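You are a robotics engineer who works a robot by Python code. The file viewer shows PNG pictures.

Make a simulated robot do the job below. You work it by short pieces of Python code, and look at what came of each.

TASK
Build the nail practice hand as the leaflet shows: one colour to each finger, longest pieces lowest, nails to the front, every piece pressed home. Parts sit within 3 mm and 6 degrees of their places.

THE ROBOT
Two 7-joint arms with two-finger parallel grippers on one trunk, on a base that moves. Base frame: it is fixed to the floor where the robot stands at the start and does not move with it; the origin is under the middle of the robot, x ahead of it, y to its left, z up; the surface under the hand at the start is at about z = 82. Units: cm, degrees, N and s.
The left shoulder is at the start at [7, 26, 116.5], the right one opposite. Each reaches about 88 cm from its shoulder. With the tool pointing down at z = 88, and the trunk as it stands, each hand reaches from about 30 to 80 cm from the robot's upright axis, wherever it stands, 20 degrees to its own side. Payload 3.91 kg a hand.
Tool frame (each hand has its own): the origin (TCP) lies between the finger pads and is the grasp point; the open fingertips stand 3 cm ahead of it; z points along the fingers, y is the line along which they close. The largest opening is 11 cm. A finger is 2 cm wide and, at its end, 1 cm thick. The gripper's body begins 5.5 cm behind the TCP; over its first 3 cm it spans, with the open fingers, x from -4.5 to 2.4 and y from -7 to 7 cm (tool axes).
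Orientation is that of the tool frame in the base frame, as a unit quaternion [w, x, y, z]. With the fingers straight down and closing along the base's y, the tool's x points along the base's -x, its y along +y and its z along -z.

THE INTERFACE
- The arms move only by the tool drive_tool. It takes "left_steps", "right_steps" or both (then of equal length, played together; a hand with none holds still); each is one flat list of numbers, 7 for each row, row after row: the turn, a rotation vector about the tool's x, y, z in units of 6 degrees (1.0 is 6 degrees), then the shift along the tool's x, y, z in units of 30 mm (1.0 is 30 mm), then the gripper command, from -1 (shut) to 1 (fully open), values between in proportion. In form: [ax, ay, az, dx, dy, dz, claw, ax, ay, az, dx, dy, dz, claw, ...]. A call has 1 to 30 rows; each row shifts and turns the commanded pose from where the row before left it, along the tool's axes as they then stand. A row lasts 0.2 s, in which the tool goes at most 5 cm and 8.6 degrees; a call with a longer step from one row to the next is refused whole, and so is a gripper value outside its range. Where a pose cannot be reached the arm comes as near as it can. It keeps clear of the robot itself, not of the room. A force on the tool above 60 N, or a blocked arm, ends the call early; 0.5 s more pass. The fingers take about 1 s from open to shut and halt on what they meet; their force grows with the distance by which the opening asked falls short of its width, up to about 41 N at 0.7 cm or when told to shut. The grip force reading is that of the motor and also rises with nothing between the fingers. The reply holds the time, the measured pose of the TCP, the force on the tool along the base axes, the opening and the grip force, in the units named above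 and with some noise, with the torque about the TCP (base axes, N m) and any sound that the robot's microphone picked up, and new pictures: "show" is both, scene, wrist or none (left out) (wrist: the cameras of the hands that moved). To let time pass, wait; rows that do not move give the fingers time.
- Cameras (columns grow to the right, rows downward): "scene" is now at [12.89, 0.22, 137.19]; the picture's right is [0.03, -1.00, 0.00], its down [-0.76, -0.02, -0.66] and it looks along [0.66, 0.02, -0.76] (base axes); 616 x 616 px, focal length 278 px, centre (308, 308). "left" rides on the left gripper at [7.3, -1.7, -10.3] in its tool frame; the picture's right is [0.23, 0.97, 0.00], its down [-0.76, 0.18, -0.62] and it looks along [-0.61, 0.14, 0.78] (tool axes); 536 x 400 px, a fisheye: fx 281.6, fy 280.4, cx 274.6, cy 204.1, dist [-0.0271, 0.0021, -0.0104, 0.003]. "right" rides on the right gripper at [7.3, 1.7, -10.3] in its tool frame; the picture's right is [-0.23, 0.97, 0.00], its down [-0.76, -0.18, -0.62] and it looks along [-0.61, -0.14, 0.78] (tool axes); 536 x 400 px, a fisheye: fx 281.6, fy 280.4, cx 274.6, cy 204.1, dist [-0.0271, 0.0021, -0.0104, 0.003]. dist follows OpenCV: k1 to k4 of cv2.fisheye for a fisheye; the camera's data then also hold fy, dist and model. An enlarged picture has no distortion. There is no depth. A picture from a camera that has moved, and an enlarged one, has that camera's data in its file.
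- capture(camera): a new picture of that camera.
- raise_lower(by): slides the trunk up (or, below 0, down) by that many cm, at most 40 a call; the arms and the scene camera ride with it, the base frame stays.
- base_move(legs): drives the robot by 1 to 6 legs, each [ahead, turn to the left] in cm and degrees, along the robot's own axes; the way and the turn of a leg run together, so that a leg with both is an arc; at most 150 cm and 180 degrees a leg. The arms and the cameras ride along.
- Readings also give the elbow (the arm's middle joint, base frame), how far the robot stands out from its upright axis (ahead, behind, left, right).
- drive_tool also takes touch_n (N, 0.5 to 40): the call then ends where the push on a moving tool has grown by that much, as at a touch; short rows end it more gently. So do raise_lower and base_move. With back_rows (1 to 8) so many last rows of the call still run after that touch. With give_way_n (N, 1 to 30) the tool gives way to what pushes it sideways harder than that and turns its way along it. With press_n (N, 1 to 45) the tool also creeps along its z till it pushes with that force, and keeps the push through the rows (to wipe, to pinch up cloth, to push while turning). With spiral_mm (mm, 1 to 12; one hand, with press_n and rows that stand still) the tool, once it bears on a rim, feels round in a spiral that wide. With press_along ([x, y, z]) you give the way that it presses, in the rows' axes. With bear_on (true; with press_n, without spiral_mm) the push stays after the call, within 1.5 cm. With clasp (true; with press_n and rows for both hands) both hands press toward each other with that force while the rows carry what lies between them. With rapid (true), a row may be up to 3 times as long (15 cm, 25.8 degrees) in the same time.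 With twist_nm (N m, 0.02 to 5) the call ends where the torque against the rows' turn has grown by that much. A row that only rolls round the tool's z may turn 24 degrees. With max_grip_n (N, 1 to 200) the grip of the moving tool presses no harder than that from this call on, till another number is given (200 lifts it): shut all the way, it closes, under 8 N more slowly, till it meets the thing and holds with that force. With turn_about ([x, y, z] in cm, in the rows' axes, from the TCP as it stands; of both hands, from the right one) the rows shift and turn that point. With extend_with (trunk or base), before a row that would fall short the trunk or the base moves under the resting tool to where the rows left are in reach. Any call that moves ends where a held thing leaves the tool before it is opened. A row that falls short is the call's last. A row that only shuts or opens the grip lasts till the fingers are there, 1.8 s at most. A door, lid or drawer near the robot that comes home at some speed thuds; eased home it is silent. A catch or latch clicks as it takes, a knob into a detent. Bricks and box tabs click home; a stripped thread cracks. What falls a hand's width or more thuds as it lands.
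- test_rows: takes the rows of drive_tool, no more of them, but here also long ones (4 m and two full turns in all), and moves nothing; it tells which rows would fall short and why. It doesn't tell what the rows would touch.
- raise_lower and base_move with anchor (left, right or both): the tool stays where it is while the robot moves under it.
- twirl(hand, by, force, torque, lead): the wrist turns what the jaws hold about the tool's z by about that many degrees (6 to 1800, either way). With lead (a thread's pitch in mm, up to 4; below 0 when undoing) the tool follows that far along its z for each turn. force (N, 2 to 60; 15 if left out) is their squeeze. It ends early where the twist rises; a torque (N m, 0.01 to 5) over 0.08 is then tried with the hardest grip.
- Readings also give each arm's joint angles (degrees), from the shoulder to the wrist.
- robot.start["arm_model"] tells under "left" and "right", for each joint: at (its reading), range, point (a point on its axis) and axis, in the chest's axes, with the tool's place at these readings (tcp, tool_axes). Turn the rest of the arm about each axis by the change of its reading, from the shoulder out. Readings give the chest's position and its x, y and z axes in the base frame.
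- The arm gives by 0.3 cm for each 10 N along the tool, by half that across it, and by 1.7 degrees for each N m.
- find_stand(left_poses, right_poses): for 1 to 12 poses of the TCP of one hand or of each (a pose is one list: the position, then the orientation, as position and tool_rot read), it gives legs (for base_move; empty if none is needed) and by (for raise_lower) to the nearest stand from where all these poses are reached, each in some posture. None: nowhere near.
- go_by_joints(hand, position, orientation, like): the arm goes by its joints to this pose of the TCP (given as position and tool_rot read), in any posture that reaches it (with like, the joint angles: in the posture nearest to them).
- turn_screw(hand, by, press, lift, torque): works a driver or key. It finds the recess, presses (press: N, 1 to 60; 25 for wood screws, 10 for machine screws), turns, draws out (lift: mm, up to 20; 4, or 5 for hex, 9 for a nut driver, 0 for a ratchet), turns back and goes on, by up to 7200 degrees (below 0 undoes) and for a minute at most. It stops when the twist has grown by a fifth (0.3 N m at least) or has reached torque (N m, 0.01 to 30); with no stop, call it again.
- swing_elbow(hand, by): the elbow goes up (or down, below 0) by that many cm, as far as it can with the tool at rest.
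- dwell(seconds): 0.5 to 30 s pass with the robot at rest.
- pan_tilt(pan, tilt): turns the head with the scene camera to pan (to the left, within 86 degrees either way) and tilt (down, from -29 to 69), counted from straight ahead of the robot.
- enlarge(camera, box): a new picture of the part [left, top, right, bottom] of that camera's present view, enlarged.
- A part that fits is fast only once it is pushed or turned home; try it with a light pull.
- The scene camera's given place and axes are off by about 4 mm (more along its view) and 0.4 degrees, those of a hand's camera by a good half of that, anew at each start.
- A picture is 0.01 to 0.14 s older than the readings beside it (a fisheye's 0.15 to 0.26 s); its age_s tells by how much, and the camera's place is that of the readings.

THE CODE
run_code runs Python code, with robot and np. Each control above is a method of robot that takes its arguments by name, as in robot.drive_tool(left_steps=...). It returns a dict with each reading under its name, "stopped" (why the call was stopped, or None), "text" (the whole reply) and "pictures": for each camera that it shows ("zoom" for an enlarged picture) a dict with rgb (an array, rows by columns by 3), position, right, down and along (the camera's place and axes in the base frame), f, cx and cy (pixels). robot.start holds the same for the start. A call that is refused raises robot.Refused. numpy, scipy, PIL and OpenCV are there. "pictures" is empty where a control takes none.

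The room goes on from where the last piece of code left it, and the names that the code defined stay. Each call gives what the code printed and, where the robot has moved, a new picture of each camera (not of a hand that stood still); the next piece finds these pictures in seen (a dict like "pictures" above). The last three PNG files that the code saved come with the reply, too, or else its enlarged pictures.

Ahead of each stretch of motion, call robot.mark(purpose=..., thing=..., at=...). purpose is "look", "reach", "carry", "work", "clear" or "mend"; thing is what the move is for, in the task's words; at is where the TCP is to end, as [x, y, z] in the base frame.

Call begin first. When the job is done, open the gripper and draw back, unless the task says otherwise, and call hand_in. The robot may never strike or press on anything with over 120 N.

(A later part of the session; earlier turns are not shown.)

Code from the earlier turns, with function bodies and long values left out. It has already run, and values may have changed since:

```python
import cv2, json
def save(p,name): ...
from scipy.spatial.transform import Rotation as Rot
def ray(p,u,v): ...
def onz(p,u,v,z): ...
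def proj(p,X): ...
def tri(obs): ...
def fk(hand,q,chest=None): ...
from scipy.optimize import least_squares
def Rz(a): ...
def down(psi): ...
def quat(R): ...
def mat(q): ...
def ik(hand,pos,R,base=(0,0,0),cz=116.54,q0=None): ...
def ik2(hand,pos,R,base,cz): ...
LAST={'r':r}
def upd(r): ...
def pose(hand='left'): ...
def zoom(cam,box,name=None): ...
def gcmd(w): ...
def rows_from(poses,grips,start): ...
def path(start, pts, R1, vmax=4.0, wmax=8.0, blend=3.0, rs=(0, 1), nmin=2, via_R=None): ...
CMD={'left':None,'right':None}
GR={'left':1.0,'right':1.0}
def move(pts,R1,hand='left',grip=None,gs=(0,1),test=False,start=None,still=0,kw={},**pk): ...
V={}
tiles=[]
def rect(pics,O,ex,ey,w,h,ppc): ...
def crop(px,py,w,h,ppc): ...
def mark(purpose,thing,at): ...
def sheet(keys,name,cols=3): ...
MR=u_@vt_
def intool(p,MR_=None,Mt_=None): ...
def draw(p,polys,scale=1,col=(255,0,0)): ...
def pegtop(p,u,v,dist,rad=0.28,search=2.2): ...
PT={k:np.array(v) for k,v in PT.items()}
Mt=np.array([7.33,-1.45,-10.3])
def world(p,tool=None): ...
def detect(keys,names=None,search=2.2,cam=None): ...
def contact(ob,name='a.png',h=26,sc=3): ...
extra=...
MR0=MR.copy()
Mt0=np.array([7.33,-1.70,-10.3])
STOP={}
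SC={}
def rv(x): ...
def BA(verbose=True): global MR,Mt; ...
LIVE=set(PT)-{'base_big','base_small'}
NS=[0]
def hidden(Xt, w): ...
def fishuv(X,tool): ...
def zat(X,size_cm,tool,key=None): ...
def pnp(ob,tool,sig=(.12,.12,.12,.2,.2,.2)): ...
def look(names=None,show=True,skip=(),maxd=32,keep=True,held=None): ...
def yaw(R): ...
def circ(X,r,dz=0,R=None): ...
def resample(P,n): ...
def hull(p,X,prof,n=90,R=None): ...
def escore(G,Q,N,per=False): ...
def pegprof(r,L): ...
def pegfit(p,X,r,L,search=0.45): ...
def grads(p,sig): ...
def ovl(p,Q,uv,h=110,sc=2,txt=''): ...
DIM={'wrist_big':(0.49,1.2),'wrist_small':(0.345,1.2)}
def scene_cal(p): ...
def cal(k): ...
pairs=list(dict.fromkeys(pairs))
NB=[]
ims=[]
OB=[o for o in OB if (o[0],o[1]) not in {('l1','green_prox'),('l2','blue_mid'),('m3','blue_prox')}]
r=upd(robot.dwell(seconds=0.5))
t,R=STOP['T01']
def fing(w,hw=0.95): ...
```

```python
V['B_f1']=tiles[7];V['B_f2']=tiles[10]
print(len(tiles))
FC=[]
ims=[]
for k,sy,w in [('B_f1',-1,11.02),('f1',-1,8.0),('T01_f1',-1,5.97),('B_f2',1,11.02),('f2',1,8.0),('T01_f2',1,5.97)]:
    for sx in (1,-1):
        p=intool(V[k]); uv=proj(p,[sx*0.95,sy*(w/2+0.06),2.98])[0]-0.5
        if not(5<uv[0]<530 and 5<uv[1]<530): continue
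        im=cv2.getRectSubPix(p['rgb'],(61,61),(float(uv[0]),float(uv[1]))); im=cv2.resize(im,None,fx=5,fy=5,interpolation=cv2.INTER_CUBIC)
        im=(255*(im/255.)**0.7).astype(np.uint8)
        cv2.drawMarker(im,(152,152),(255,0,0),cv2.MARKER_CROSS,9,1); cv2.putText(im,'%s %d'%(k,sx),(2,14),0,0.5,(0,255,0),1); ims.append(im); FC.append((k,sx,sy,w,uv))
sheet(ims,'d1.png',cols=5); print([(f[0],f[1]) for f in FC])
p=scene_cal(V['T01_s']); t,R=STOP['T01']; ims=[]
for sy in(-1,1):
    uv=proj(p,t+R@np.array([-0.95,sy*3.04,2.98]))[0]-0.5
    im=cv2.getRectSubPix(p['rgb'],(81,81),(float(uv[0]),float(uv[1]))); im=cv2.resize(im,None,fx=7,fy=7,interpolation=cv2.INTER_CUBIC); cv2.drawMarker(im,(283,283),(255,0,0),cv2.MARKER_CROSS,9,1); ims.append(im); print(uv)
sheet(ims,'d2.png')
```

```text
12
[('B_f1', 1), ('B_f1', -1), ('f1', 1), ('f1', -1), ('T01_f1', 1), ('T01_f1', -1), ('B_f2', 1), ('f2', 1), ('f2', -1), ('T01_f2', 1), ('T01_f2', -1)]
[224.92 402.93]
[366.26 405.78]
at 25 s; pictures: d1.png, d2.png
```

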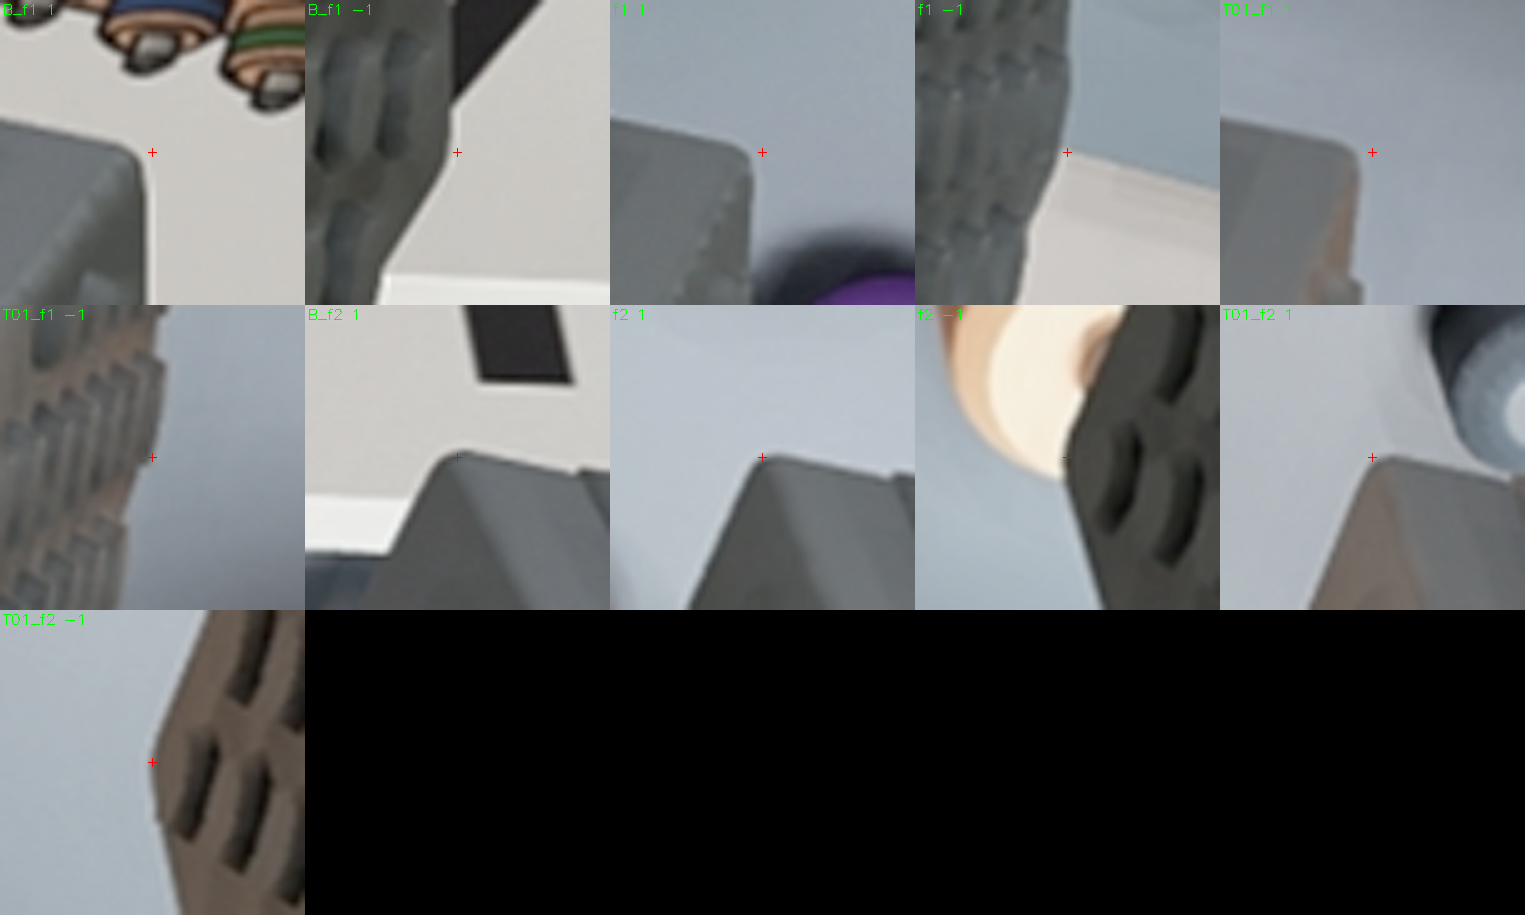

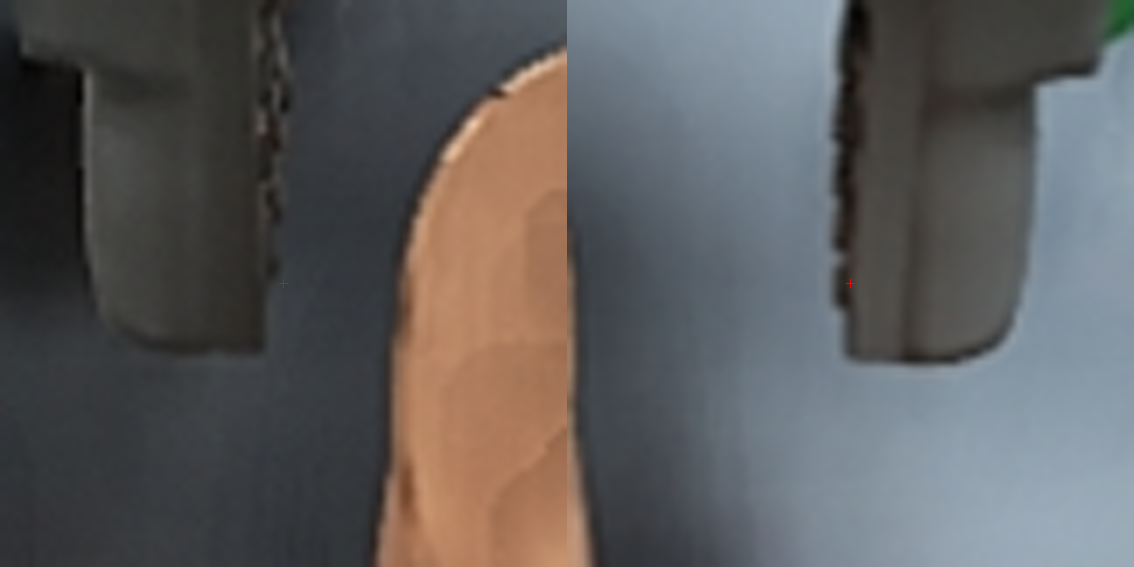

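```python
offs={('B_f1',1):(-13,-1),('f1',1):(-14,1),('T01_f1',1):(-18,-2),('B_f2',1):(-6,-3),('f2',1):(2,1),('T01_f2',1):(9,2),('B_f1',-1):(-7,6),('f2',-1):(-3,4),('T01_f2',-1):(-1,3)}
FO=[(k,sx,sy,w,uv[0]+offs[k,sx][0]/5,uv[1]+offs[k,sx][1]/5) for k,sx,sy,w,uv in FC if (k,sx) in offs]
FS=[('T01_s','T01',-1,-1,5.97,224.92-21/7,402.93+67/7),('T01_s','T01',-1,1,5.97,366.26-3/7,405.78+73/7)]
OB=[o for o in OB if (o[0],o[1])!=('l1','green_mid')]
FG={}
def BA(verbose=True,sp=0.1,sr=0.2):
    global MR,Mt
    stops=sorted({V[o[0]]['stop'] for o in OB if 'tool' in V[o[0]]}); names=sorted({o[1] for o in OB})
    tool={V[k]['stop']:V[k]['tool'] for k in V if 'stop' in V[k]}
    s0=V['s1']; S0=np.stack([s0['right'],s0['down'],s0['along']],1)
    oi=np.array([names.index(o[1]) for o in OB]); ci=np.array([stops.index(V[o[0]]['stop']) if 'tool' in V[o[0]] else len(stops) for o in OB])
    def dr(k,u,v):
        d=np.array([(u+.5-V[k]['cx'])/V[k]['f'],(v+.5-V[k]['cy'])/V[k]['f'],1]); return d/np.linalg.norm(d)
    dirs=np.array([dr(o[0],o[2],o[3]) for o in OB]); fd=np.array([dr(o[0],o[4],o[5]) for o in FO]); fa=np.array([o[1:4] for o in FO])
    P0=np.array([PT[n] for n in names]); ns=len(stops); t0=np.array([tool[s][0] for s in stops]); R0=np.array([tool[s][1] for s in stops])
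    def unpack(x):
        mt=Mt0+x[:3]; mr=rv(x[3:6])@MR0; st=x[15:15+6*ns].reshape(-1,6); t=t0+st[:,:3]; R=rv(st[:,3:])@R0
        cp=np.vstack([t+R@mt,s0['position']+x[6:9]]); cR=np.concatenate([R@mr,[rv(x[9:12])@S0]])
        return mt,mr,st,t,R,cp,cR,P0+x[15+6*ns:].reshape(-1,3)
    def f(x,raw=False):
        mt,mr,st,t,R,cp,cR,P=unpack(x); d=P[oi]-cp[ci]
        e=np.cross(np.einsum('nij,ni->nj',cR[ci],d),dirs)
        fr=np.cross((np.c_[fa[:,0]*(0.95+x[12]),fa[:,1]*(fa[:,2]/2+0.07+x[13]),np.full(len(fa),3+x[14])]-mt)@mr,fd).ravel()
        fs=np.concatenate([np.cross((t[stops.index(s)]+R[stops.index(s)]@np.array([sx*(0.95+x[12]),sy*(w/2+0.07+x[13]),3+x[14]])-cp[-1])@cR[-1],dr(k,u,v)) for k,s,sx,sy,w,u,v in FS])
        if raw: return e,fr,fs
        e=e/(0.01+0.0003*np.linalg.norm(d,axis=1,keepdims=True)); e=e/(1+(np.linalg.norm(e,axis=1,keepdims=True)/2.5)**2)**0.25
        return np.r_[e.ravel(),fr/0.008,fs/0.035,x[:3]/0.25,x[3:6]/0.25,x[6:9]/0.5,x[9:12]/0.5,x[12]/0.08,x[13]/0.08,x[14]/0.1,(st/[sp,sp,sp,sr,sr,sr]).ravel(),x[15+6*ns:]/2.0]
    s=least_squares(f,np.zeros(15+6*ns+3*len(names)),method='lm')
    Mt,MR,st,t,R,cp,cR,P=unpack(s.x); e,fr,fs=f(s.x,True)
    for n,X in zip(names,P): PT[n]=X
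    for i,k in enumerate(stops): STOP[k]=(t[i],R[i])
    SC['c']=(cp[-1],cR[-1]); FG.update(hw=0.95+s.x[12],dy=0.07+s.x[13],tip=3+s.x[14])
    sd=np.sqrt(np.diag(np.linalg.inv(s.jac.T@s.jac)))
    if verbose:
        print('Mt',Mt,'sd',sd[:3],'rot',s.x[3:6],sd[3:6],FG,'scene',s.x[6:12],'finger res',np.abs(fr).max(),fs)
        for k,a in zip(stops,st): print('stop',k,a)
        en=np.linalg.norm(e,axis=1); print('cost',s.cost,'rms',np.sqrt((en**2).mean()),[(OB[i][0],OB[i][1],round(float(en[i]),3)) for i in np.argsort(-en)[:6]])
BA()
t,R=STOP['T01']
for n in ('wrist_big','wrist_small'): print(n,PT[n],R.T@(PT[n]-t))
print(V['s1']['position'],V['T01_s']['position'],V['s1']['along'].tolist(),V['T01_s']['along'].tolist())
for k in ('s1','s3','T01_s'):
    p=scene_cal(V[k])
    for n in ('k_green','k_purple','orange_prox','blue_prox'):
        u,v=proj(p,PT[n])[0]
        if 10<u<600 and 10<v<600: uv,s,Q=pegfit(p,PT[n],0.345,0.8); print(k,n,uv+.5-[u,v])
```

```text
Mt [  7.56  -1.51 -10.59] sd [0.04 0.03 0.09] rot [ 0.08  0.15 -0.2 ] [0.1  0.13 0.06] {'hw': np.float64(0.9726702021270307), 'dy': np.float64(0.1354575122732588), 'tip': np.float64(3.062177357043426)} scene [-0.15 -0.03  0.43  0.46  0.22 -0.21] finger res 0.00999429315873801 [-0.02 -0.02  0.   -0.06 -0.1   0.01]
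stop A [-0.05 -0.04 -0.2  -0.18  0.07 -0.1 ]
stop B [-0.05 -0.11 -0.09  0.1   0.02  0.2 ]
stop C [ 0.21  0.28  0.2   0.26 -0.23 -0.17]
stop T01 [-0.1  -0.13  0.05 -0.26 -0.12  0.17]
cost 38.69408334295661 rms 0.014237421764667834 [('l2', 'wrist_small', 0.03), ('l2', 'wrist_big', 0.029), ('l5', 'green_prox', 0.028), ('l5', 'purple_prox', 0.027), ('m1', 'wrist_small', 0.026), ('s1', 'wrist_big', 0.024)]
wrist_big [61.06 -2.86 88.67] [-0.53 -0.51  4.08]
wrist_small [63.27 -2.26 88.68] [ 1.77 -0.5   4.04]
[ 19.53 -15.39 148.56] [ 19.51 -15.45 148.68] [0.5872, 0.1838, -0.7883] [0.5873, 0.1839, -0.7882]
s1 k_green [ 0.13 -0.22]
s1 k_purple [-0.19 -0.02]
s1 orange_prox [-0.22 -0.05]
s1 blue_prox [ 0.   -0.35]
T01_s k_green [-0.95  1.5 ]
T01_s k_purple [-1.26  1.54]
T01_s orange_prox [-1.23  1.4 ]
T01_s blue_prox [-1.36  0.74]
at 25 s; pictures: none, as the robot has not moved
```

```python
FS=[('T01_s','T01',-1,-1,5.97,224.92-21/7+1.2,402.93+67/7-1.45),('T01_s','T01',-1,1,5.97,366.26-3/7+1.2,405.78+73/7-1.45)]
BA()
wc=(PT['wrist_small']+PT['wrist_big'])/2; d=PT['wrist_small']-PT['wrist_big']; wy=np.degrees(np.arctan2(d[1],d[0])); print(wc,wy)
def look(names=None,show=True,skip=(),maxd=32,keep=True,search=0.45):
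    NS[0]+=1; st='T%02d'%NS[0]; tool=pose('left'); w=LAST['r']['left_gripper_width']; ob=[]; ims=[]
    for n in sorted(LIVE if names is None else names):
        if n in skip: continue
        Xt=tool[1].T@(PT[n]-tool[0]); uv=fishuv(PT[n],tool)[0]
        if hidden(Xt,w) or hidden(Xt+[0,0,0.6],w) or not(14<uv[0]<522 and 10<uv[1]<390) or np.linalg.norm(Xt-Mt)>maxd or np.hypot(uv[0]-274.6,uv[1]-204)>262: continue
        k=st+'_'+n; p=zat(PT[n],4.0,tool,k); p['stop']=st
        uv,s,Q=pegfit(world(p),PT[n],*DIM.get(n,(0.345,0.8)),search); ob.append((k,n,uv[0],uv[1]))
        h=int(np.ptp(Q,axis=0).max()*0.9); ims.append(cv2.resize(ovl(p,Q,uv,h=h,sc=max(1,int(round(200/(2*h+1)))),txt=n),(200,200),interpolation=cv2.INTER_AREA))
    if ob:
        E,x,res=pnp(ob,tool); print(st,'corr',x,{o[1]:round(float(e),3) for o,e in zip(ob,res)})
        if keep: OB.extend([o for o,e in zip(ob,res) if e<0.1])
    else: E=tool; print(st,'no marks')
    STOP[st]=E
    if show and ob: sheet(ims,'marks_%s.png'%st,cols=8)
    return E,st
def grip(w,n=1,**kw):
    g=gcmd(w); r=upd(robot.drive_tool(left_steps=[0,0,0,0,0,0,g]*n,**kw)); GR['left']=g
    print('grip',r['stopped'],'w',r['left_gripper_width'],'gf',r['left_gripper_force'],'F',r['left_ft_force'],'pos',r['left_position'],[l for l in r['text'].split('\n') if 'sound' in l or 'heard' in l]); return r
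zg=wc[2]-1.08-2.6+3.05
mark('reach','wrist piece',[wc[0],wc[1],zg])
r=move([[wc[0],wc[1],91],[wc[0],wc[1],zg]],down(wy-180),grip=gcmd(5.2),start=STOP['T01'],vmax=2.0,rs=(0,0.5),blend=1.5)
E,st=look()
for n in ('wrist_big','wrist_small'): print(n,E[1].T@(PT[n]-E[0]))
```

```text
Mt [  7.55  -1.51 -10.58] sd [0.04 0.03 0.09] rot [ 0.09  0.15 -0.19] [0.1  0.13 0.06] {'hw': np.float64(0.971257657039942), 'dy': np.float64(0.13043426932334207), 'tip': np.float64(3.049707045861825)} scene [-0.24 -0.01  0.45  0.43  0.2  -0.21] finger res 0.009696938609290218 [-0.01  0.01 -0.   -0.04 -0.05  0.  ]
stop A [-0.06 -0.04 -0.19 -0.19  0.08 -0.08]
stop B [-0.04 -0.09 -0.07  0.08  0.    0.2 ]
stop C [ 0.2   0.28  0.2   0.23 -0.25 -0.16]
stop T01 [-0.09 -0.14  0.05 -0.2  -0.06  0.17]
cost 31.67211149047621 rms 0.01300809459768797 [('l2', 'wrist_small', 0.032), ('l2', 'wrist_big', 0.029), ('l5', 'purple_prox', 0.028), ('m3', 'purple_prox', 0.026), ('l5', 'green_prox', 0.024), ('s2', 'k_red', 0.021)]
[62.15 -2.57 88.64] 15.151619302404667
n 4 stopped None pos [62.18 -2.49 88.08] err [0.03 0.08 0.07] rot err [ 0.48 -0.17  0.25] F [-0.4, 0.4, -0.3] w 5.21 q [91.0, 46.9, -123.4, 110.4, -59.2, -10.5, 10.5]
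T02 corr [-0.16 -0.23 -0.28 -0.04  0.09 -0.04] {'blue_prox': 0.007, 'orange_mid': 0.032, 'purple_prox': 0.007, 'wrist_big': 0.017, 'wrist_small': 0.006}
wrist_big [-0.98 -0.12 -0.84]
wrist_small [ 1.32 -0.11 -0.84]
at 27 s; pictures: scene, left, marks_T02.png
```

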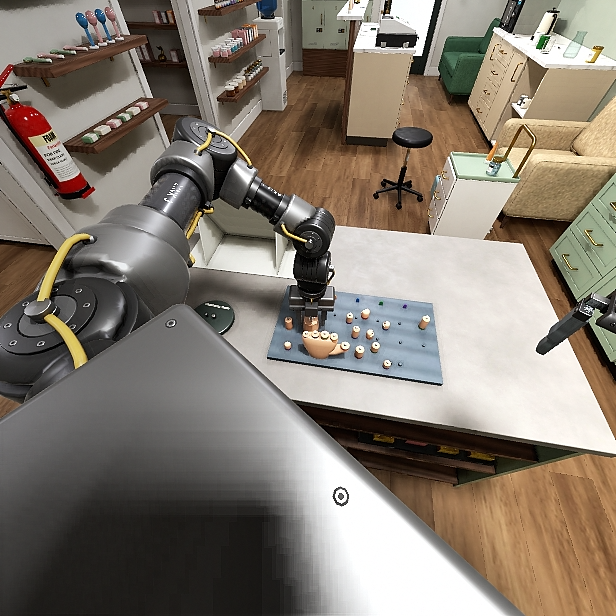

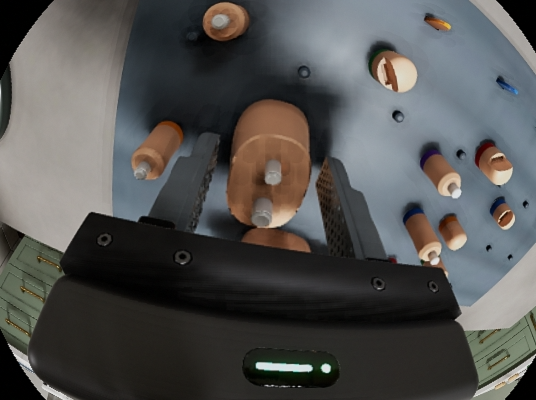

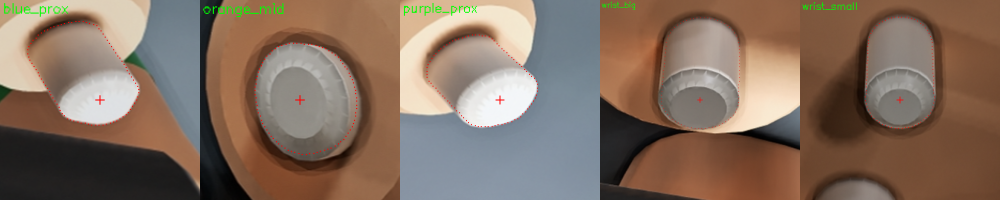

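```python
BA()
r=grip(0,max_grip_n=30)
E,st=look(keep=False,skip=('wrist_big','wrist_small'),show=False)
def held(names,guess,st):
    out={}; ims=[]
    for n,g in zip(names,guess):
        tool=pose('left'); p=intool(zat(tool[0]+tool[1]@g,4.0,tool,st+'_h_'+n))
        r_,L_=DIM.get(n,(0.345,0.8))
        # tool frame has z down: mirror so that the peg profile applies
        q=dict(p); Fm=np.diag([-1.,1,-1])
        for a in('position','right','down','along'): q[a]=Fm@p[a]
        uv,s,Q=pegfit(q,Fm@g,r_,L_,0.4); out[n]=Fm@onz(q,uv[0]+.5,uv[1]+.5,-g[2])
        h=int(np.ptp(Q,axis=0).max()*0.9); ims.append(cv2.resize(ovl(p,Q,uv,h=h,sc=1,txt=n),(250,250),interpolation=cv2.INTER_AREA))
    return out,ims
g=[STOP['T02'][1].T@(PT[n]-STOP['T02'][0]) for n in('wrist_big','wrist_small')]; print(g,[E[1].T@(PT[n]-E[0]) for n in('wrist_big','wrist_small')])
H,ims=held(('wrist_big','wrist_small'),g,st); print(H); sheet(ims,'d1.png')
```

```text
Mt [  7.54  -1.51 -10.57] sd [0.04 0.03 0.09] rot [ 0.09  0.16 -0.19] [0.1  0.13 0.06] {'hw': np.float64(0.9695943485782353), 'dy': np.float64(0.12381477593033335), 'tip': np.float64(3.0466944625381625)} scene [-0.19  0.02  0.3   0.49  0.08 -0.21] finger res 0.008552402554702798 [-0.    0.01 -0.   -0.04 -0.05  0.  ]
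stop A [-0.05 -0.01 -0.18 -0.08  0.03 -0.1 ]
stop B [-0.04 -0.09 -0.05  0.1   0.03  0.21]
stop C [ 0.23  0.34  0.26  0.28 -0.3  -0.15]
stop T01 [-0.03 -0.08  0.15 -0.15 -0.09  0.16]
stop T02 [-0.11 -0.16 -0.19 -0.06  0.08 -0.04]
cost 38.83558538078792 rms 0.013059216312054438 [('l2', 'wrist_big', 0.037), ('l5', 'purple_prox', 0.032), ('l2', 'wrist_small', 0.032), ('l5', 'green_prox', 0.026), ('m3', 'purple_prox', 0.023), ('m1', 'wrist_small', 0.021)]
grip None w 4.02 gf 24.3 F [-0.8, -0.1, 0.0] pos [62.27, -2.47, 88.11] []
T03 corr [-0.23 -0.13 -0.17  0.01  0.06 -0.04] {'blue_prox': 0.004, 'orange_mid': 0.007, 'orange_prox': 0.003, 'purple_prox': 0.009}
[array([-0.97, -0.11, -0.86]), array([ 1.33, -0.11, -0.87])] [array([-0.94, -0.05, -0.81]), array([ 1.35, -0.05, -0.82])]
{'wrist_big': array([-0.93, -0.03, -0.86]), 'wrist_small': array([ 1.39, -0.04, -0.87])}
at 28 s; pictures: scene, left, d1.png
```

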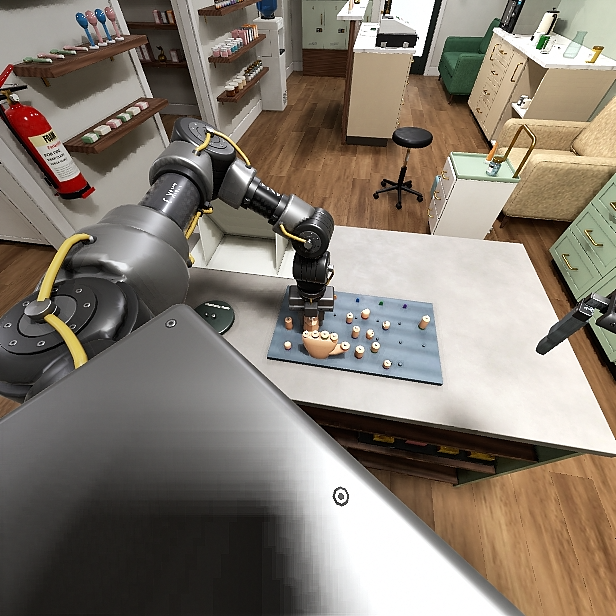

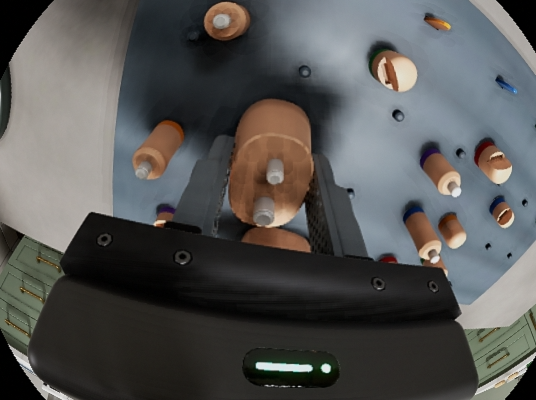

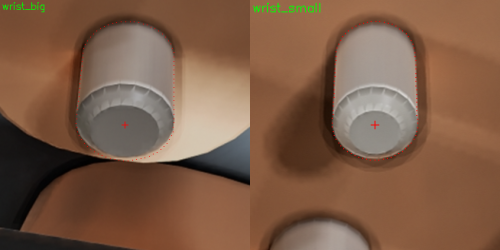

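```python
print('tray corner',tri([(cal('m6'),486.5,285),(cal('l5'),483,121.5),(cal('s2'),545.5,136)]))
print('base',PT['base_big'],PT['base_small'])
bc=(PT['base_big']+PT['base_small'])/2; d=PT['base_small']-PT['base_big']; by=np.degrees(np.arctan2(d[1],d[0])); print(bc,by)
Eg=E; Hw=H
LIVE-={'wrist_big','wrist_small'}
Rt=Rz(by-wy)@Eg[1]
mark('carry','wrist piece',[bc[0],bc[1],88])
p0=Eg[0]
r=move([p0+[0,0,7],[bc[0]+0.3,bc[1]-9,95],[bc[0]+0.3,bc[1]-4,91]],Rt,start=Eg,blend=[4,5],rs=(0.12,0.85))
E,st=look(maxd=45)
for n in('base_big','base_small'): zat(PT[n],4,E,st+'_'+n)['stop']=st
zat(bc,15,E,st+'_base')['stop']=st
sheet([st+'_base_big',st+'_base_small',st+'_base'],'d1.png')
```

```text
tray corner (array([ 81.07, -35.36,  83.12]), [array([-0.3,  0.6]), array([ 0.2, -0.3]), array([-0.2, -0.1])])
base [56.65 25.27 84.68] [56.5  27.58 84.67]
[56.57 26.43 84.67] 93.72038885164572
n 13 stopped None pos [57.03 22.4  91.52] err [ 0.16 -0.03  0.52] rot err [ 0.44  0.11 -0.44] F [-0.4, 0.6, -1.0] w 4.02 q [100.3, 90.6, -123.6, 117.2, -69.6, -10.8, 52.9]
T04 no marks
at 31 s; pictures: scene, left, d1.png
```

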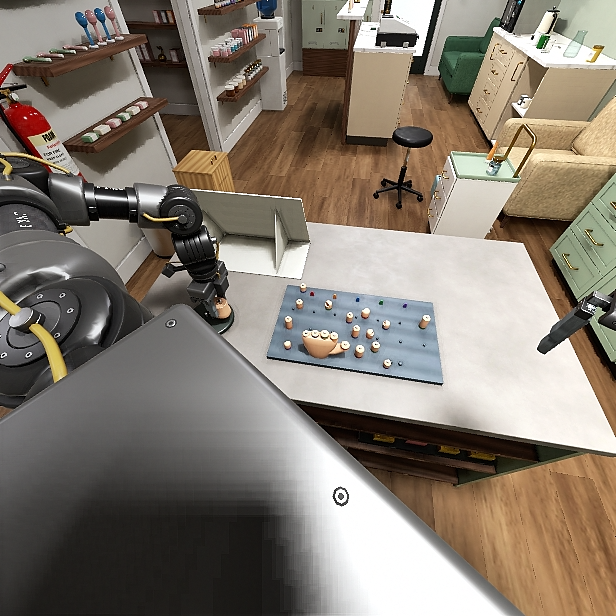

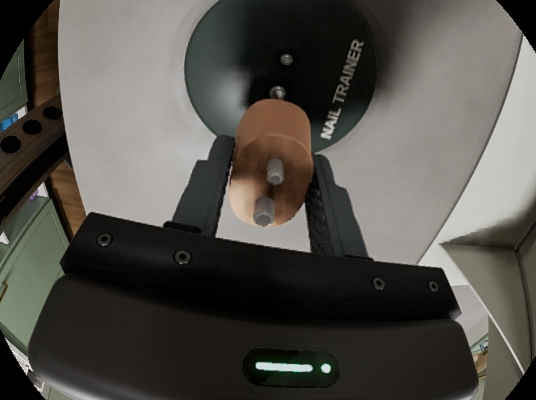

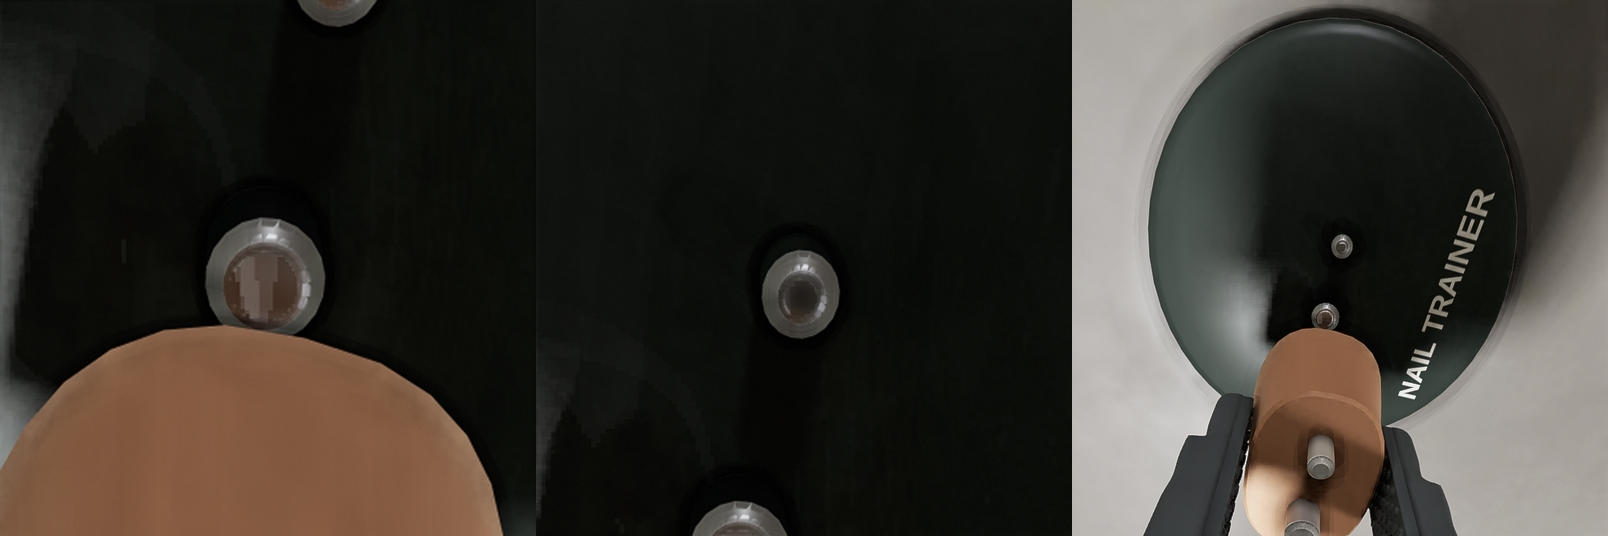

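```python
def lgrads(p,sig):
    ch=cv2.GaussianBlur(np.log(p['rgb'].astype(np.float32).mean(2)+25),(0,0),sig)[...,None].repeat(3,2)*0.5
    return cv2.Sobel(ch,cv2.CV_32F,1,0,ksize=1)*sig,cv2.Sobel(ch,cv2.CV_32F,0,1,ksize=1)*sig
def ringfit(p,X,r,search=0.5):
    Q,N=hull(p,X,[(r,0)]); ppc=p['f']/np.linalg.norm(X-p['position']); G=lgrads(p,max(0.7,ppc*0.012)); u0=proj(p,X)[0]-0.5
    st=max(0.5,ppc*0.012); a=np.arange(-search*ppc,search*ppc+st,st); sh=np.stack(np.meshgrid(a,a),2).reshape(-1,2)
    s=escore(G,Q[None]+sh[:,None],N); b=sh[s.argmax()]
    a=np.linspace(-1.5*st,1.5*st,13); sh=b+np.stack(np.meshgrid(a,a),2).reshape(-1,2); s=escore(G,Q[None]+sh[:,None],N); b=sh[s.argmax()]
    return u0+b,s.max(),Q+b
OB=[o for o in OB if not o[1].startswith('base')]; ims=[]
for n,r_ in(('base_big',0.49),('base_small',0.345)):
    PT[n]=PT[n]-[0,0,0.12]
    for k in('l3','m4','s3','T04_'+n):
        p=cal(k); uv,s,Q=ringfit(p,PT[n],r_,0.6 if k[0]=='T' else 0.2); OB.append((k,n,uv[0],uv[1]))
        h=int(np.ptp(Q,axis=0).max()*0.9); ims.append(cv2.resize(ovl(p,Q,uv,h=h,sc=max(1,int(round(250/(2*h+1)))),txt=k),(250,250),interpolation=cv2.INTER_AREA))
sheet(ims,'d2.png',cols=4)
BA(); print(PT['base_big'],PT['base_small'],np.linalg.norm(PT['base_big']-PT['base_small']))
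zat([60.5,26.6,83.4],9,STOP['T04'],'T04_text')['stop']='T04'
ims=[rect([cal(k)],np.array([63.,22,83.4]),np.array([0,1.,0]),np.array([-1.,0,0]),9,5,80)[::-1] for k in('l3','m4','s3','T04_text')]
sheet(ims,'d3.png',cols=2)
H2,_=held(('wrist_big','wrist_small'),[Hw['wrist_big'],Hw['wrist_small']],'T04'); print(H2)
```

```text
Mt [  7.54  -1.5  -10.57] sd [0.04 0.03 0.09] rot [ 0.1   0.15 -0.18] [0.1  0.13 0.06] {'hw': np.float64(0.9695870847726455), 'dy': np.float64(0.12351255929164293), 'tip': np.float64(3.042128659280942)} scene [-0.16  0.05  0.27  0.47  0.07 -0.21] finger res 0.008450384375674247 [-0.    0.01 -0.   -0.04 -0.06  0.  ]
stop A [-0.05 -0.   -0.19 -0.07  0.02 -0.1 ]
stop B [-0.04 -0.1  -0.05  0.1   0.03  0.21]
stop C [ 0.23  0.33  0.27  0.3  -0.31 -0.16]
stop T01 [-0.03 -0.07  0.16 -0.16 -0.09  0.15]
stop T02 [-0.1  -0.16 -0.18 -0.07  0.08 -0.05]
stop T04 [-0.02  0.01 -0.02  0.    0.01  0.  ]
cost 39.06057087667318 rms 0.012730135437538499 [('l2', 'wrist_big', 0.038), ('l2', 'wrist_small', 0.032), ('l5', 'purple_prox', 0.031), ('l5', 'green_prox', 0.024), ('m3', 'purple_prox', 0.021), ('m1', 'wrist_small', 0.021)]
[56.64 25.28 84.56] [56.51 27.58 84.58] 2.3098885077801703
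{'wrist_big': array([-0.94, -0.03, -0.86]), 'wrist_small': array([ 1.39, -0.03, -0.87])}
at 31 s; pictures: d2.png, d3.png
```

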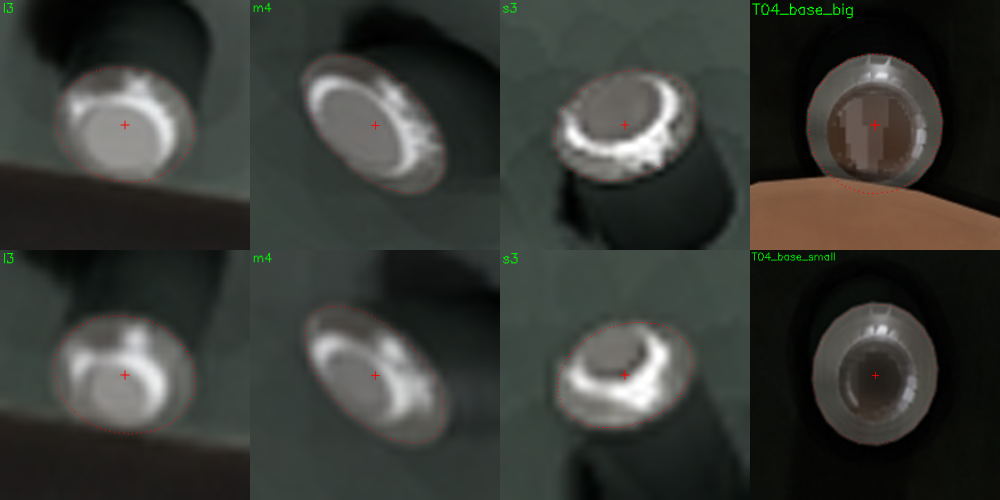

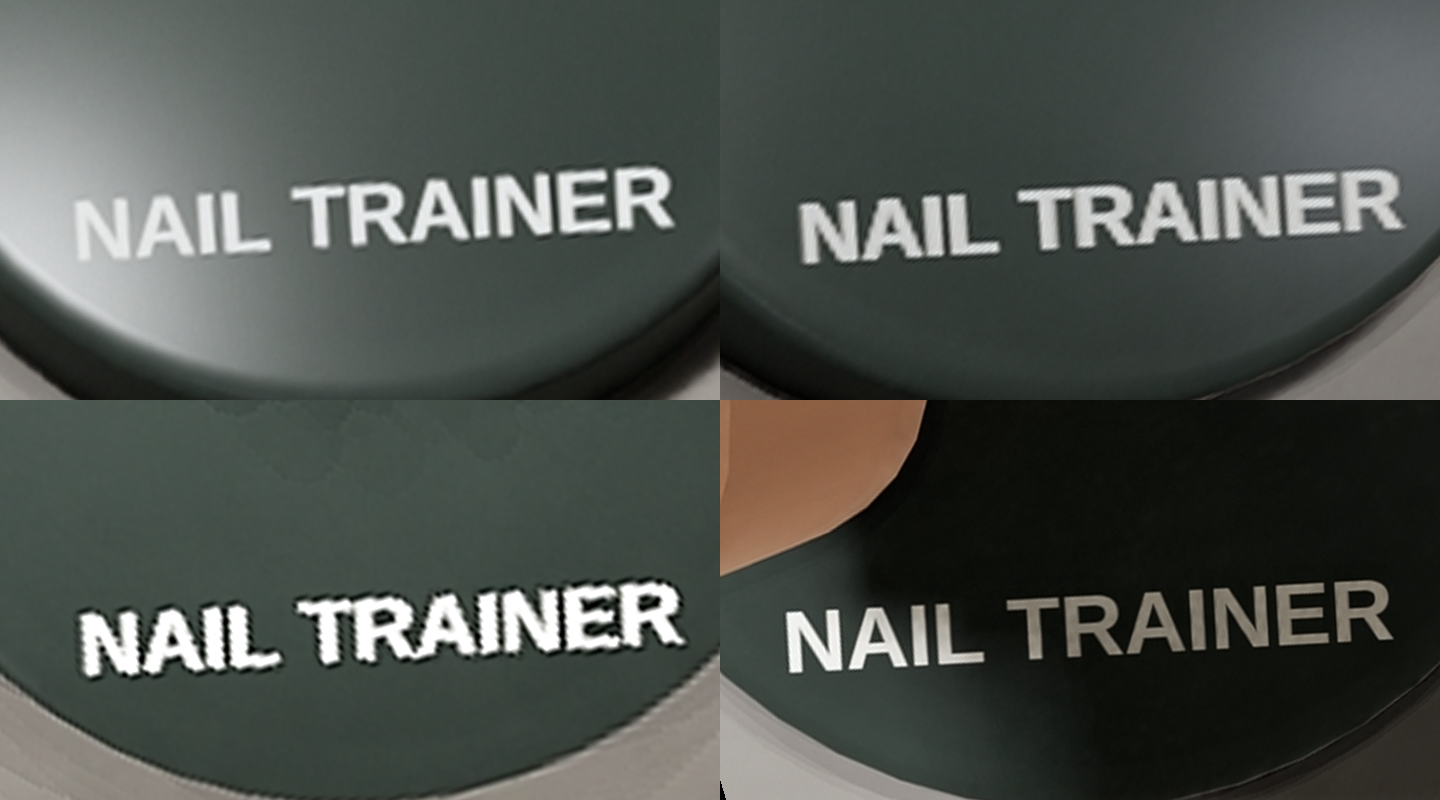

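```python
ZT=83.55; PPC=80.
def plane(p,z):
    im=rect([p],np.array([58.,22,z]),np.array([0,1.,0]),np.array([1.,0,0]),9,5,PPC).astype(np.float32).mean(2)
    l=np.log(im+15); return cv2.GaussianBlur(l,(0,0),1.5)-cv2.GaussianBlur(l,(0,0),12)
REF=plane(cal('T04_text'),ZT)
TXT={'txtN':(135,240),'txtT':(385,225),'txtR':(615,210)}
def txtobs(k,p,z=None,sr=45):
    z=z or ZT; I=plane(p,z); out=[]
    for n,(c,r_) in TXT.items():
        T_=REF[r_-45:r_+46,c-60:c+61]; x0,y0=max(0,c-60-sr),max(0,r_-45-sr)
        m=cv2.matchTemplate(I[y0:r_+46+sr,x0:c+61+sr],T_,cv2.TM_CCOEFF_NORMED); j,i=np.unravel_index(m.argmax(),m.shape)
        if m.max()<0.72 or not(0<i<m.shape[1]-1 and 0<j<m.shape[0]-1): print('no',k,n,m.max()); continue
        di=0.5*(m[j,i-1]-m[j,i+1])/(m[j,i-1]-2*m[j,i]+m[j,i+1]); dj=0.5*(m[j-1,i]-m[j+1,i])/(m[j-1,i]-2*m[j,i]+m[j+1,i])
        X=np.array([58+(y0+j+dj+45)/PPC,22+(x0+i+di+60)/PPC,z]); u,v=proj(p,X)[0]; out.append((k,n,u,v)); PT.setdefault(n,X)
    return out
for k in('T04_text','l3','m4','s3'): OB+=txtobs(k,cal(k))
BA(); print([PT[n] for n in TXT],PT['base_big'],PT['base_small'])
bc=(PT['base_big']+PT['base_small'])/2; d=PT['base_small']-PT['base_big']; by=np.degrees(np.arctan2(d[1],d[0])); d=PT['txtR']-PT['txtN']; print(bc,by)
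TRAY=83.12
hc=(H2['wrist_big']+H2['wrist_small'])/2; hd=Eg[1]@(H2['wrist_small']-H2['wrist_big']); hy=np.degrees(np.arctan2(hd[1],hd[0]))
WH=PT['wrist_big'][2]-TRAY; print('peg ref above bottom',WH,hy)
Rt=Rz(by-hy)@Eg[1]; ZB=np.mean([PT[n][2] for n in TXT])
seat=np.array([bc[0],bc[1],ZB+WH])-Rt@hc; print('seat',seat)
r=move([seat+[0,-0.8,2.6],seat+[0,0,1.65]],Rt,start=STOP['T04'],vmax=2.0,blend=1.0)
def looktext():
    NS[0]+=1; st='T%02d'%NS[0]; tool=pose('left'); k=st+'_text'; zat([60.8,26.6,ZT],9,tool,k)['stop']=st
    ob=txtobs(k,world(V[k])); E,x,res=pnp(ob,tool); STOP[st]=E; print(st,'corr',x,res); return E,st,ob
E,st,ob=looktext(); print('off',E[0]-seat,np.degrees(Rot.from_matrix(E[1]@Rt.T).as_rotvec()))
```

```text
Mt [  7.54  -1.49 -10.57] sd [0.04 0.03 0.09] rot [ 0.13  0.14 -0.17] [0.1  0.13 0.06] {'hw': np.float64(0.9694714512649166), 'dy': np.float64(0.12272924194449168), 'tip': np.float64(3.0410820271778833)} scene [-0.19 -0.01  0.24  0.55  0.04 -0.21] finger res 0.008707822739534077 [-0.    0.02 -0.   -0.04 -0.05  0.  ]
stop A [-0.05  0.   -0.18 -0.04  0.03 -0.1 ]
stop B [-0.04 -0.11 -0.04  0.1   0.06  0.23]
stop C [ 0.24  0.32  0.28  0.33 -0.31 -0.16]
stop T01 [-0.03 -0.06  0.18 -0.14 -0.09  0.16]
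stop T02 [-0.11 -0.15 -0.16 -0.05  0.07 -0.04]
stop T04 [-0.   -0.   -0.09 -0.02  0.04  0.01]
cost 39.922280660929225 rms 0.011941496492480703 [('l2', 'wrist_big', 0.039), ('l2', 'wrist_small', 0.033), ('l5', 'purple_prox', 0.031), ('l5', 'green_prox', 0.026), ('m1', 'wrist_small', 0.021), ('m3', 'purple_prox', 0.02)]
[array([60.98, 23.71, 83.61]), array([60.79, 26.81, 83.62]), array([60.6 , 29.66, 83.62])] [56.64 25.29 84.61] [56.51 27.59 84.64]
[56.57 26.44 84.63] 93.23762833178777
peg ref above bottom 5.662301695972545 15.479145694425783
seat [56.61 26.22 88.42]
n 4 stopped None pos [56.46 26.54 89.9 ] err [-0.15  0.32 -0.17] rot err [-0.21  0.09  0.28] F [0.0, -1.3, -0.6] w 4.02 q [98.3, 95.3, -123.8, 112.0, -66.5, -10.0, 42.8]
no T05_text txtN 0.17363723
T05 corr [ 0.06 -0.39  0.18 -0.12 -0.05 -0.09] [0.01 0.  ]
off [-0.1  -0.07  1.66] [-0.32  0.03  0.2 ]
at 32 s; pictures: scene, left, 114_zoom.png
```

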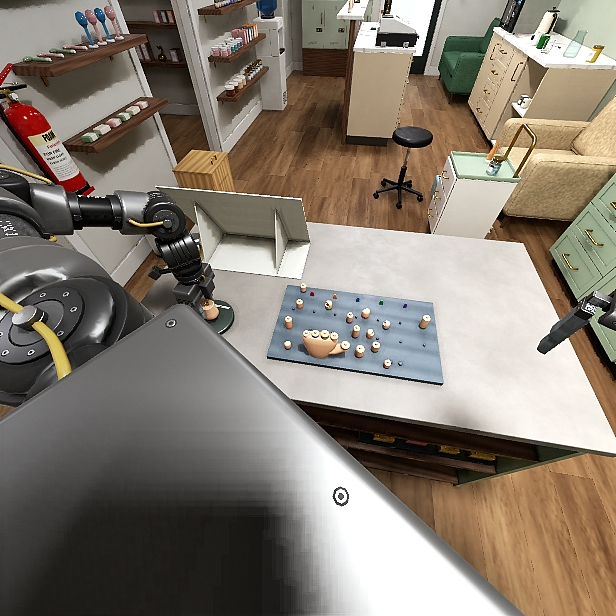

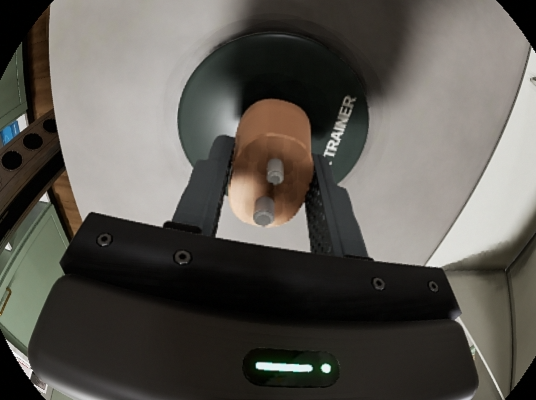

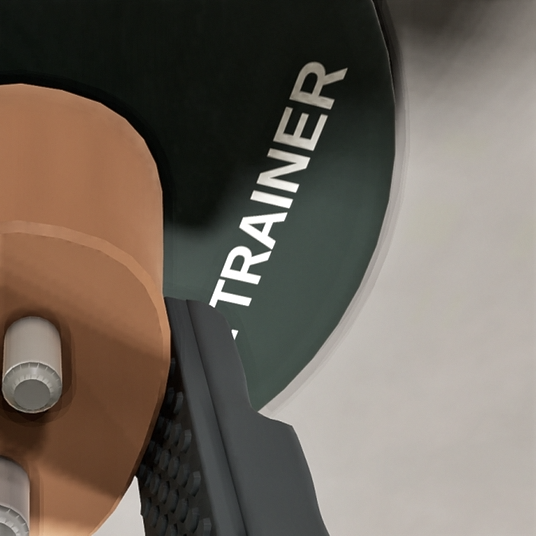

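```python
E,x,res=pnp(ob,CMD['left'],sig=(.1,.1,.1,.2,.2,.2)); print(x,res,'off',E[0]-seat)
def snd(r): return [l for l in r['text'].split('\n') if not l.startswith(('left_','right_','chest','trunk','robot x','stands','head','clock'))]
def stat(r): print('stopped',r['stopped'],'pos',r['left_position'],'F',r['left_ft_force'],r.get('left_mean force'),'T',r['left_wrist_torque'],'w',r['left_gripper_width'],'gf',r['left_gripper_force'],'t',r['clock'],snd(r))
def steps(E,poses,**kw):
    r=upd(robot.drive_tool(left_steps=rows_from(poses,[GR['left']]*len(poses),E),**kw)); CMD['left']=None if r['stopped'] or 'press_n' in kw else poses[-1]; stat(r); return r
mark('carry','wrist piece',seat)
z0=pose()[0][2]
r=steps(E,[(seat+[0,0,z],Rt) for z in(1.35,1.1,0.9,0.7,0.5,0.3,0.1,-0.05)],touch_n=5)
print(pose()[0][2]-z0)
E,st,ob=looktext(); print('off',E[0]-seat,np.degrees(Rot.from_matrix(E[1]@Rt.T).as_rotvec()))
```

```text
[-0.1  -0.09  0.02 -0.06  0.04  0.02] [0.01 0.01] off [-0.1  -0.09  1.67]
stopped stopped in row 5 (left hand): the force on the tool changed by as much as was asked; the commanded pose now lies on the row's line, as far along as the tool got pos [56.68, 26.44, 89.3] F [-2.3, 0.0, 1.5] None T [-0.01, 0.07, 0.02] w 4.02 gf 24.4 t 33.9 ["left joints allow a turn about the tool's z of: [210.0, -130.0]", "stopped in row 5 (left hand): the force on the tool changed by as much as was asked; the commanded pose now lies on the row's line, as far along as the tool got"]
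-0.6000000000000085
no T06_text txtN 0.18307248
T06 corr [ 0.04 -0.1   0.08 -0.02 -0.03 -0.04] [0.01 0.01]
off [0.11 0.12 0.96] [-0.23  0.22  0.4 ]
at 34 s; pictures: scene, left, 117_zoom.png
```

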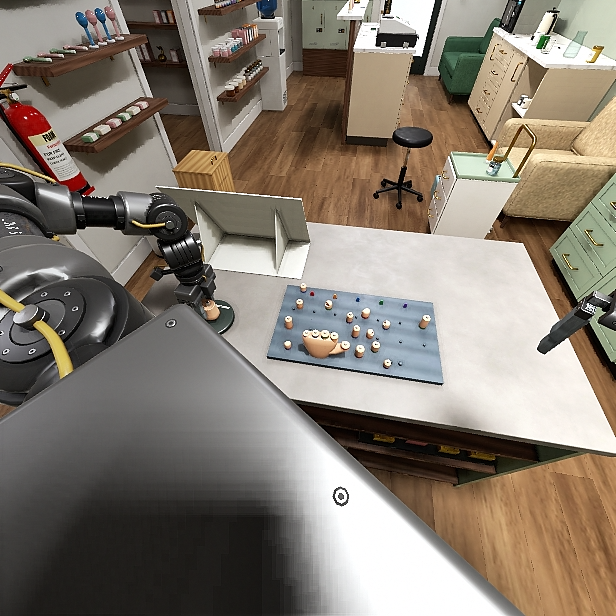

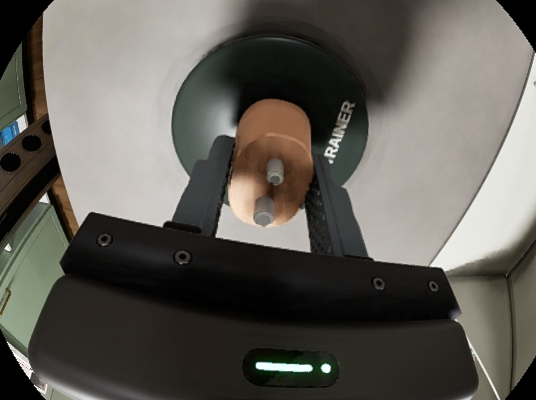

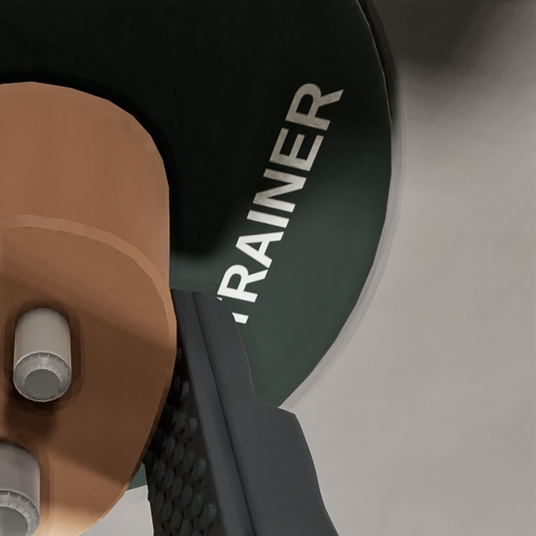

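```python
mark('work','wrist piece pressed home',seat)
r=steps(E,[(seat+[0,0,z],E[1]) for z in(0.85,0.65,0.45,0.3,0.15,0.0,-0.15,-0.3,-0.45)],touch_n=12)
TXT={'txtR':(615,210)}
E,st,ob=looktext(); print('off',E[0]-seat,np.degrees(Rot.from_matrix(E[1]@Rt.T).as_rotvec()))
zoom('scene',[165,265,268,368],'d1.png');
```

```text
stopped None pos [56.61, 26.41, 88.36] F [0.1, -0.3, 9.0] None T [-0.04, 0.26, 0.07] w 4.02 gf 24.6 t 36.0 ["left joints allow a turn about the tool's z of: [210.0, -130.0]", 'heard: snap']
T07 corr [-0.02 -0.13  0.03 -0.03  0.   -0.02] [0.]
off [-0.02  0.06 -0.03] [-0.16  0.33  0.26]
at 36 s; pictures: scene, left, d1.png
```

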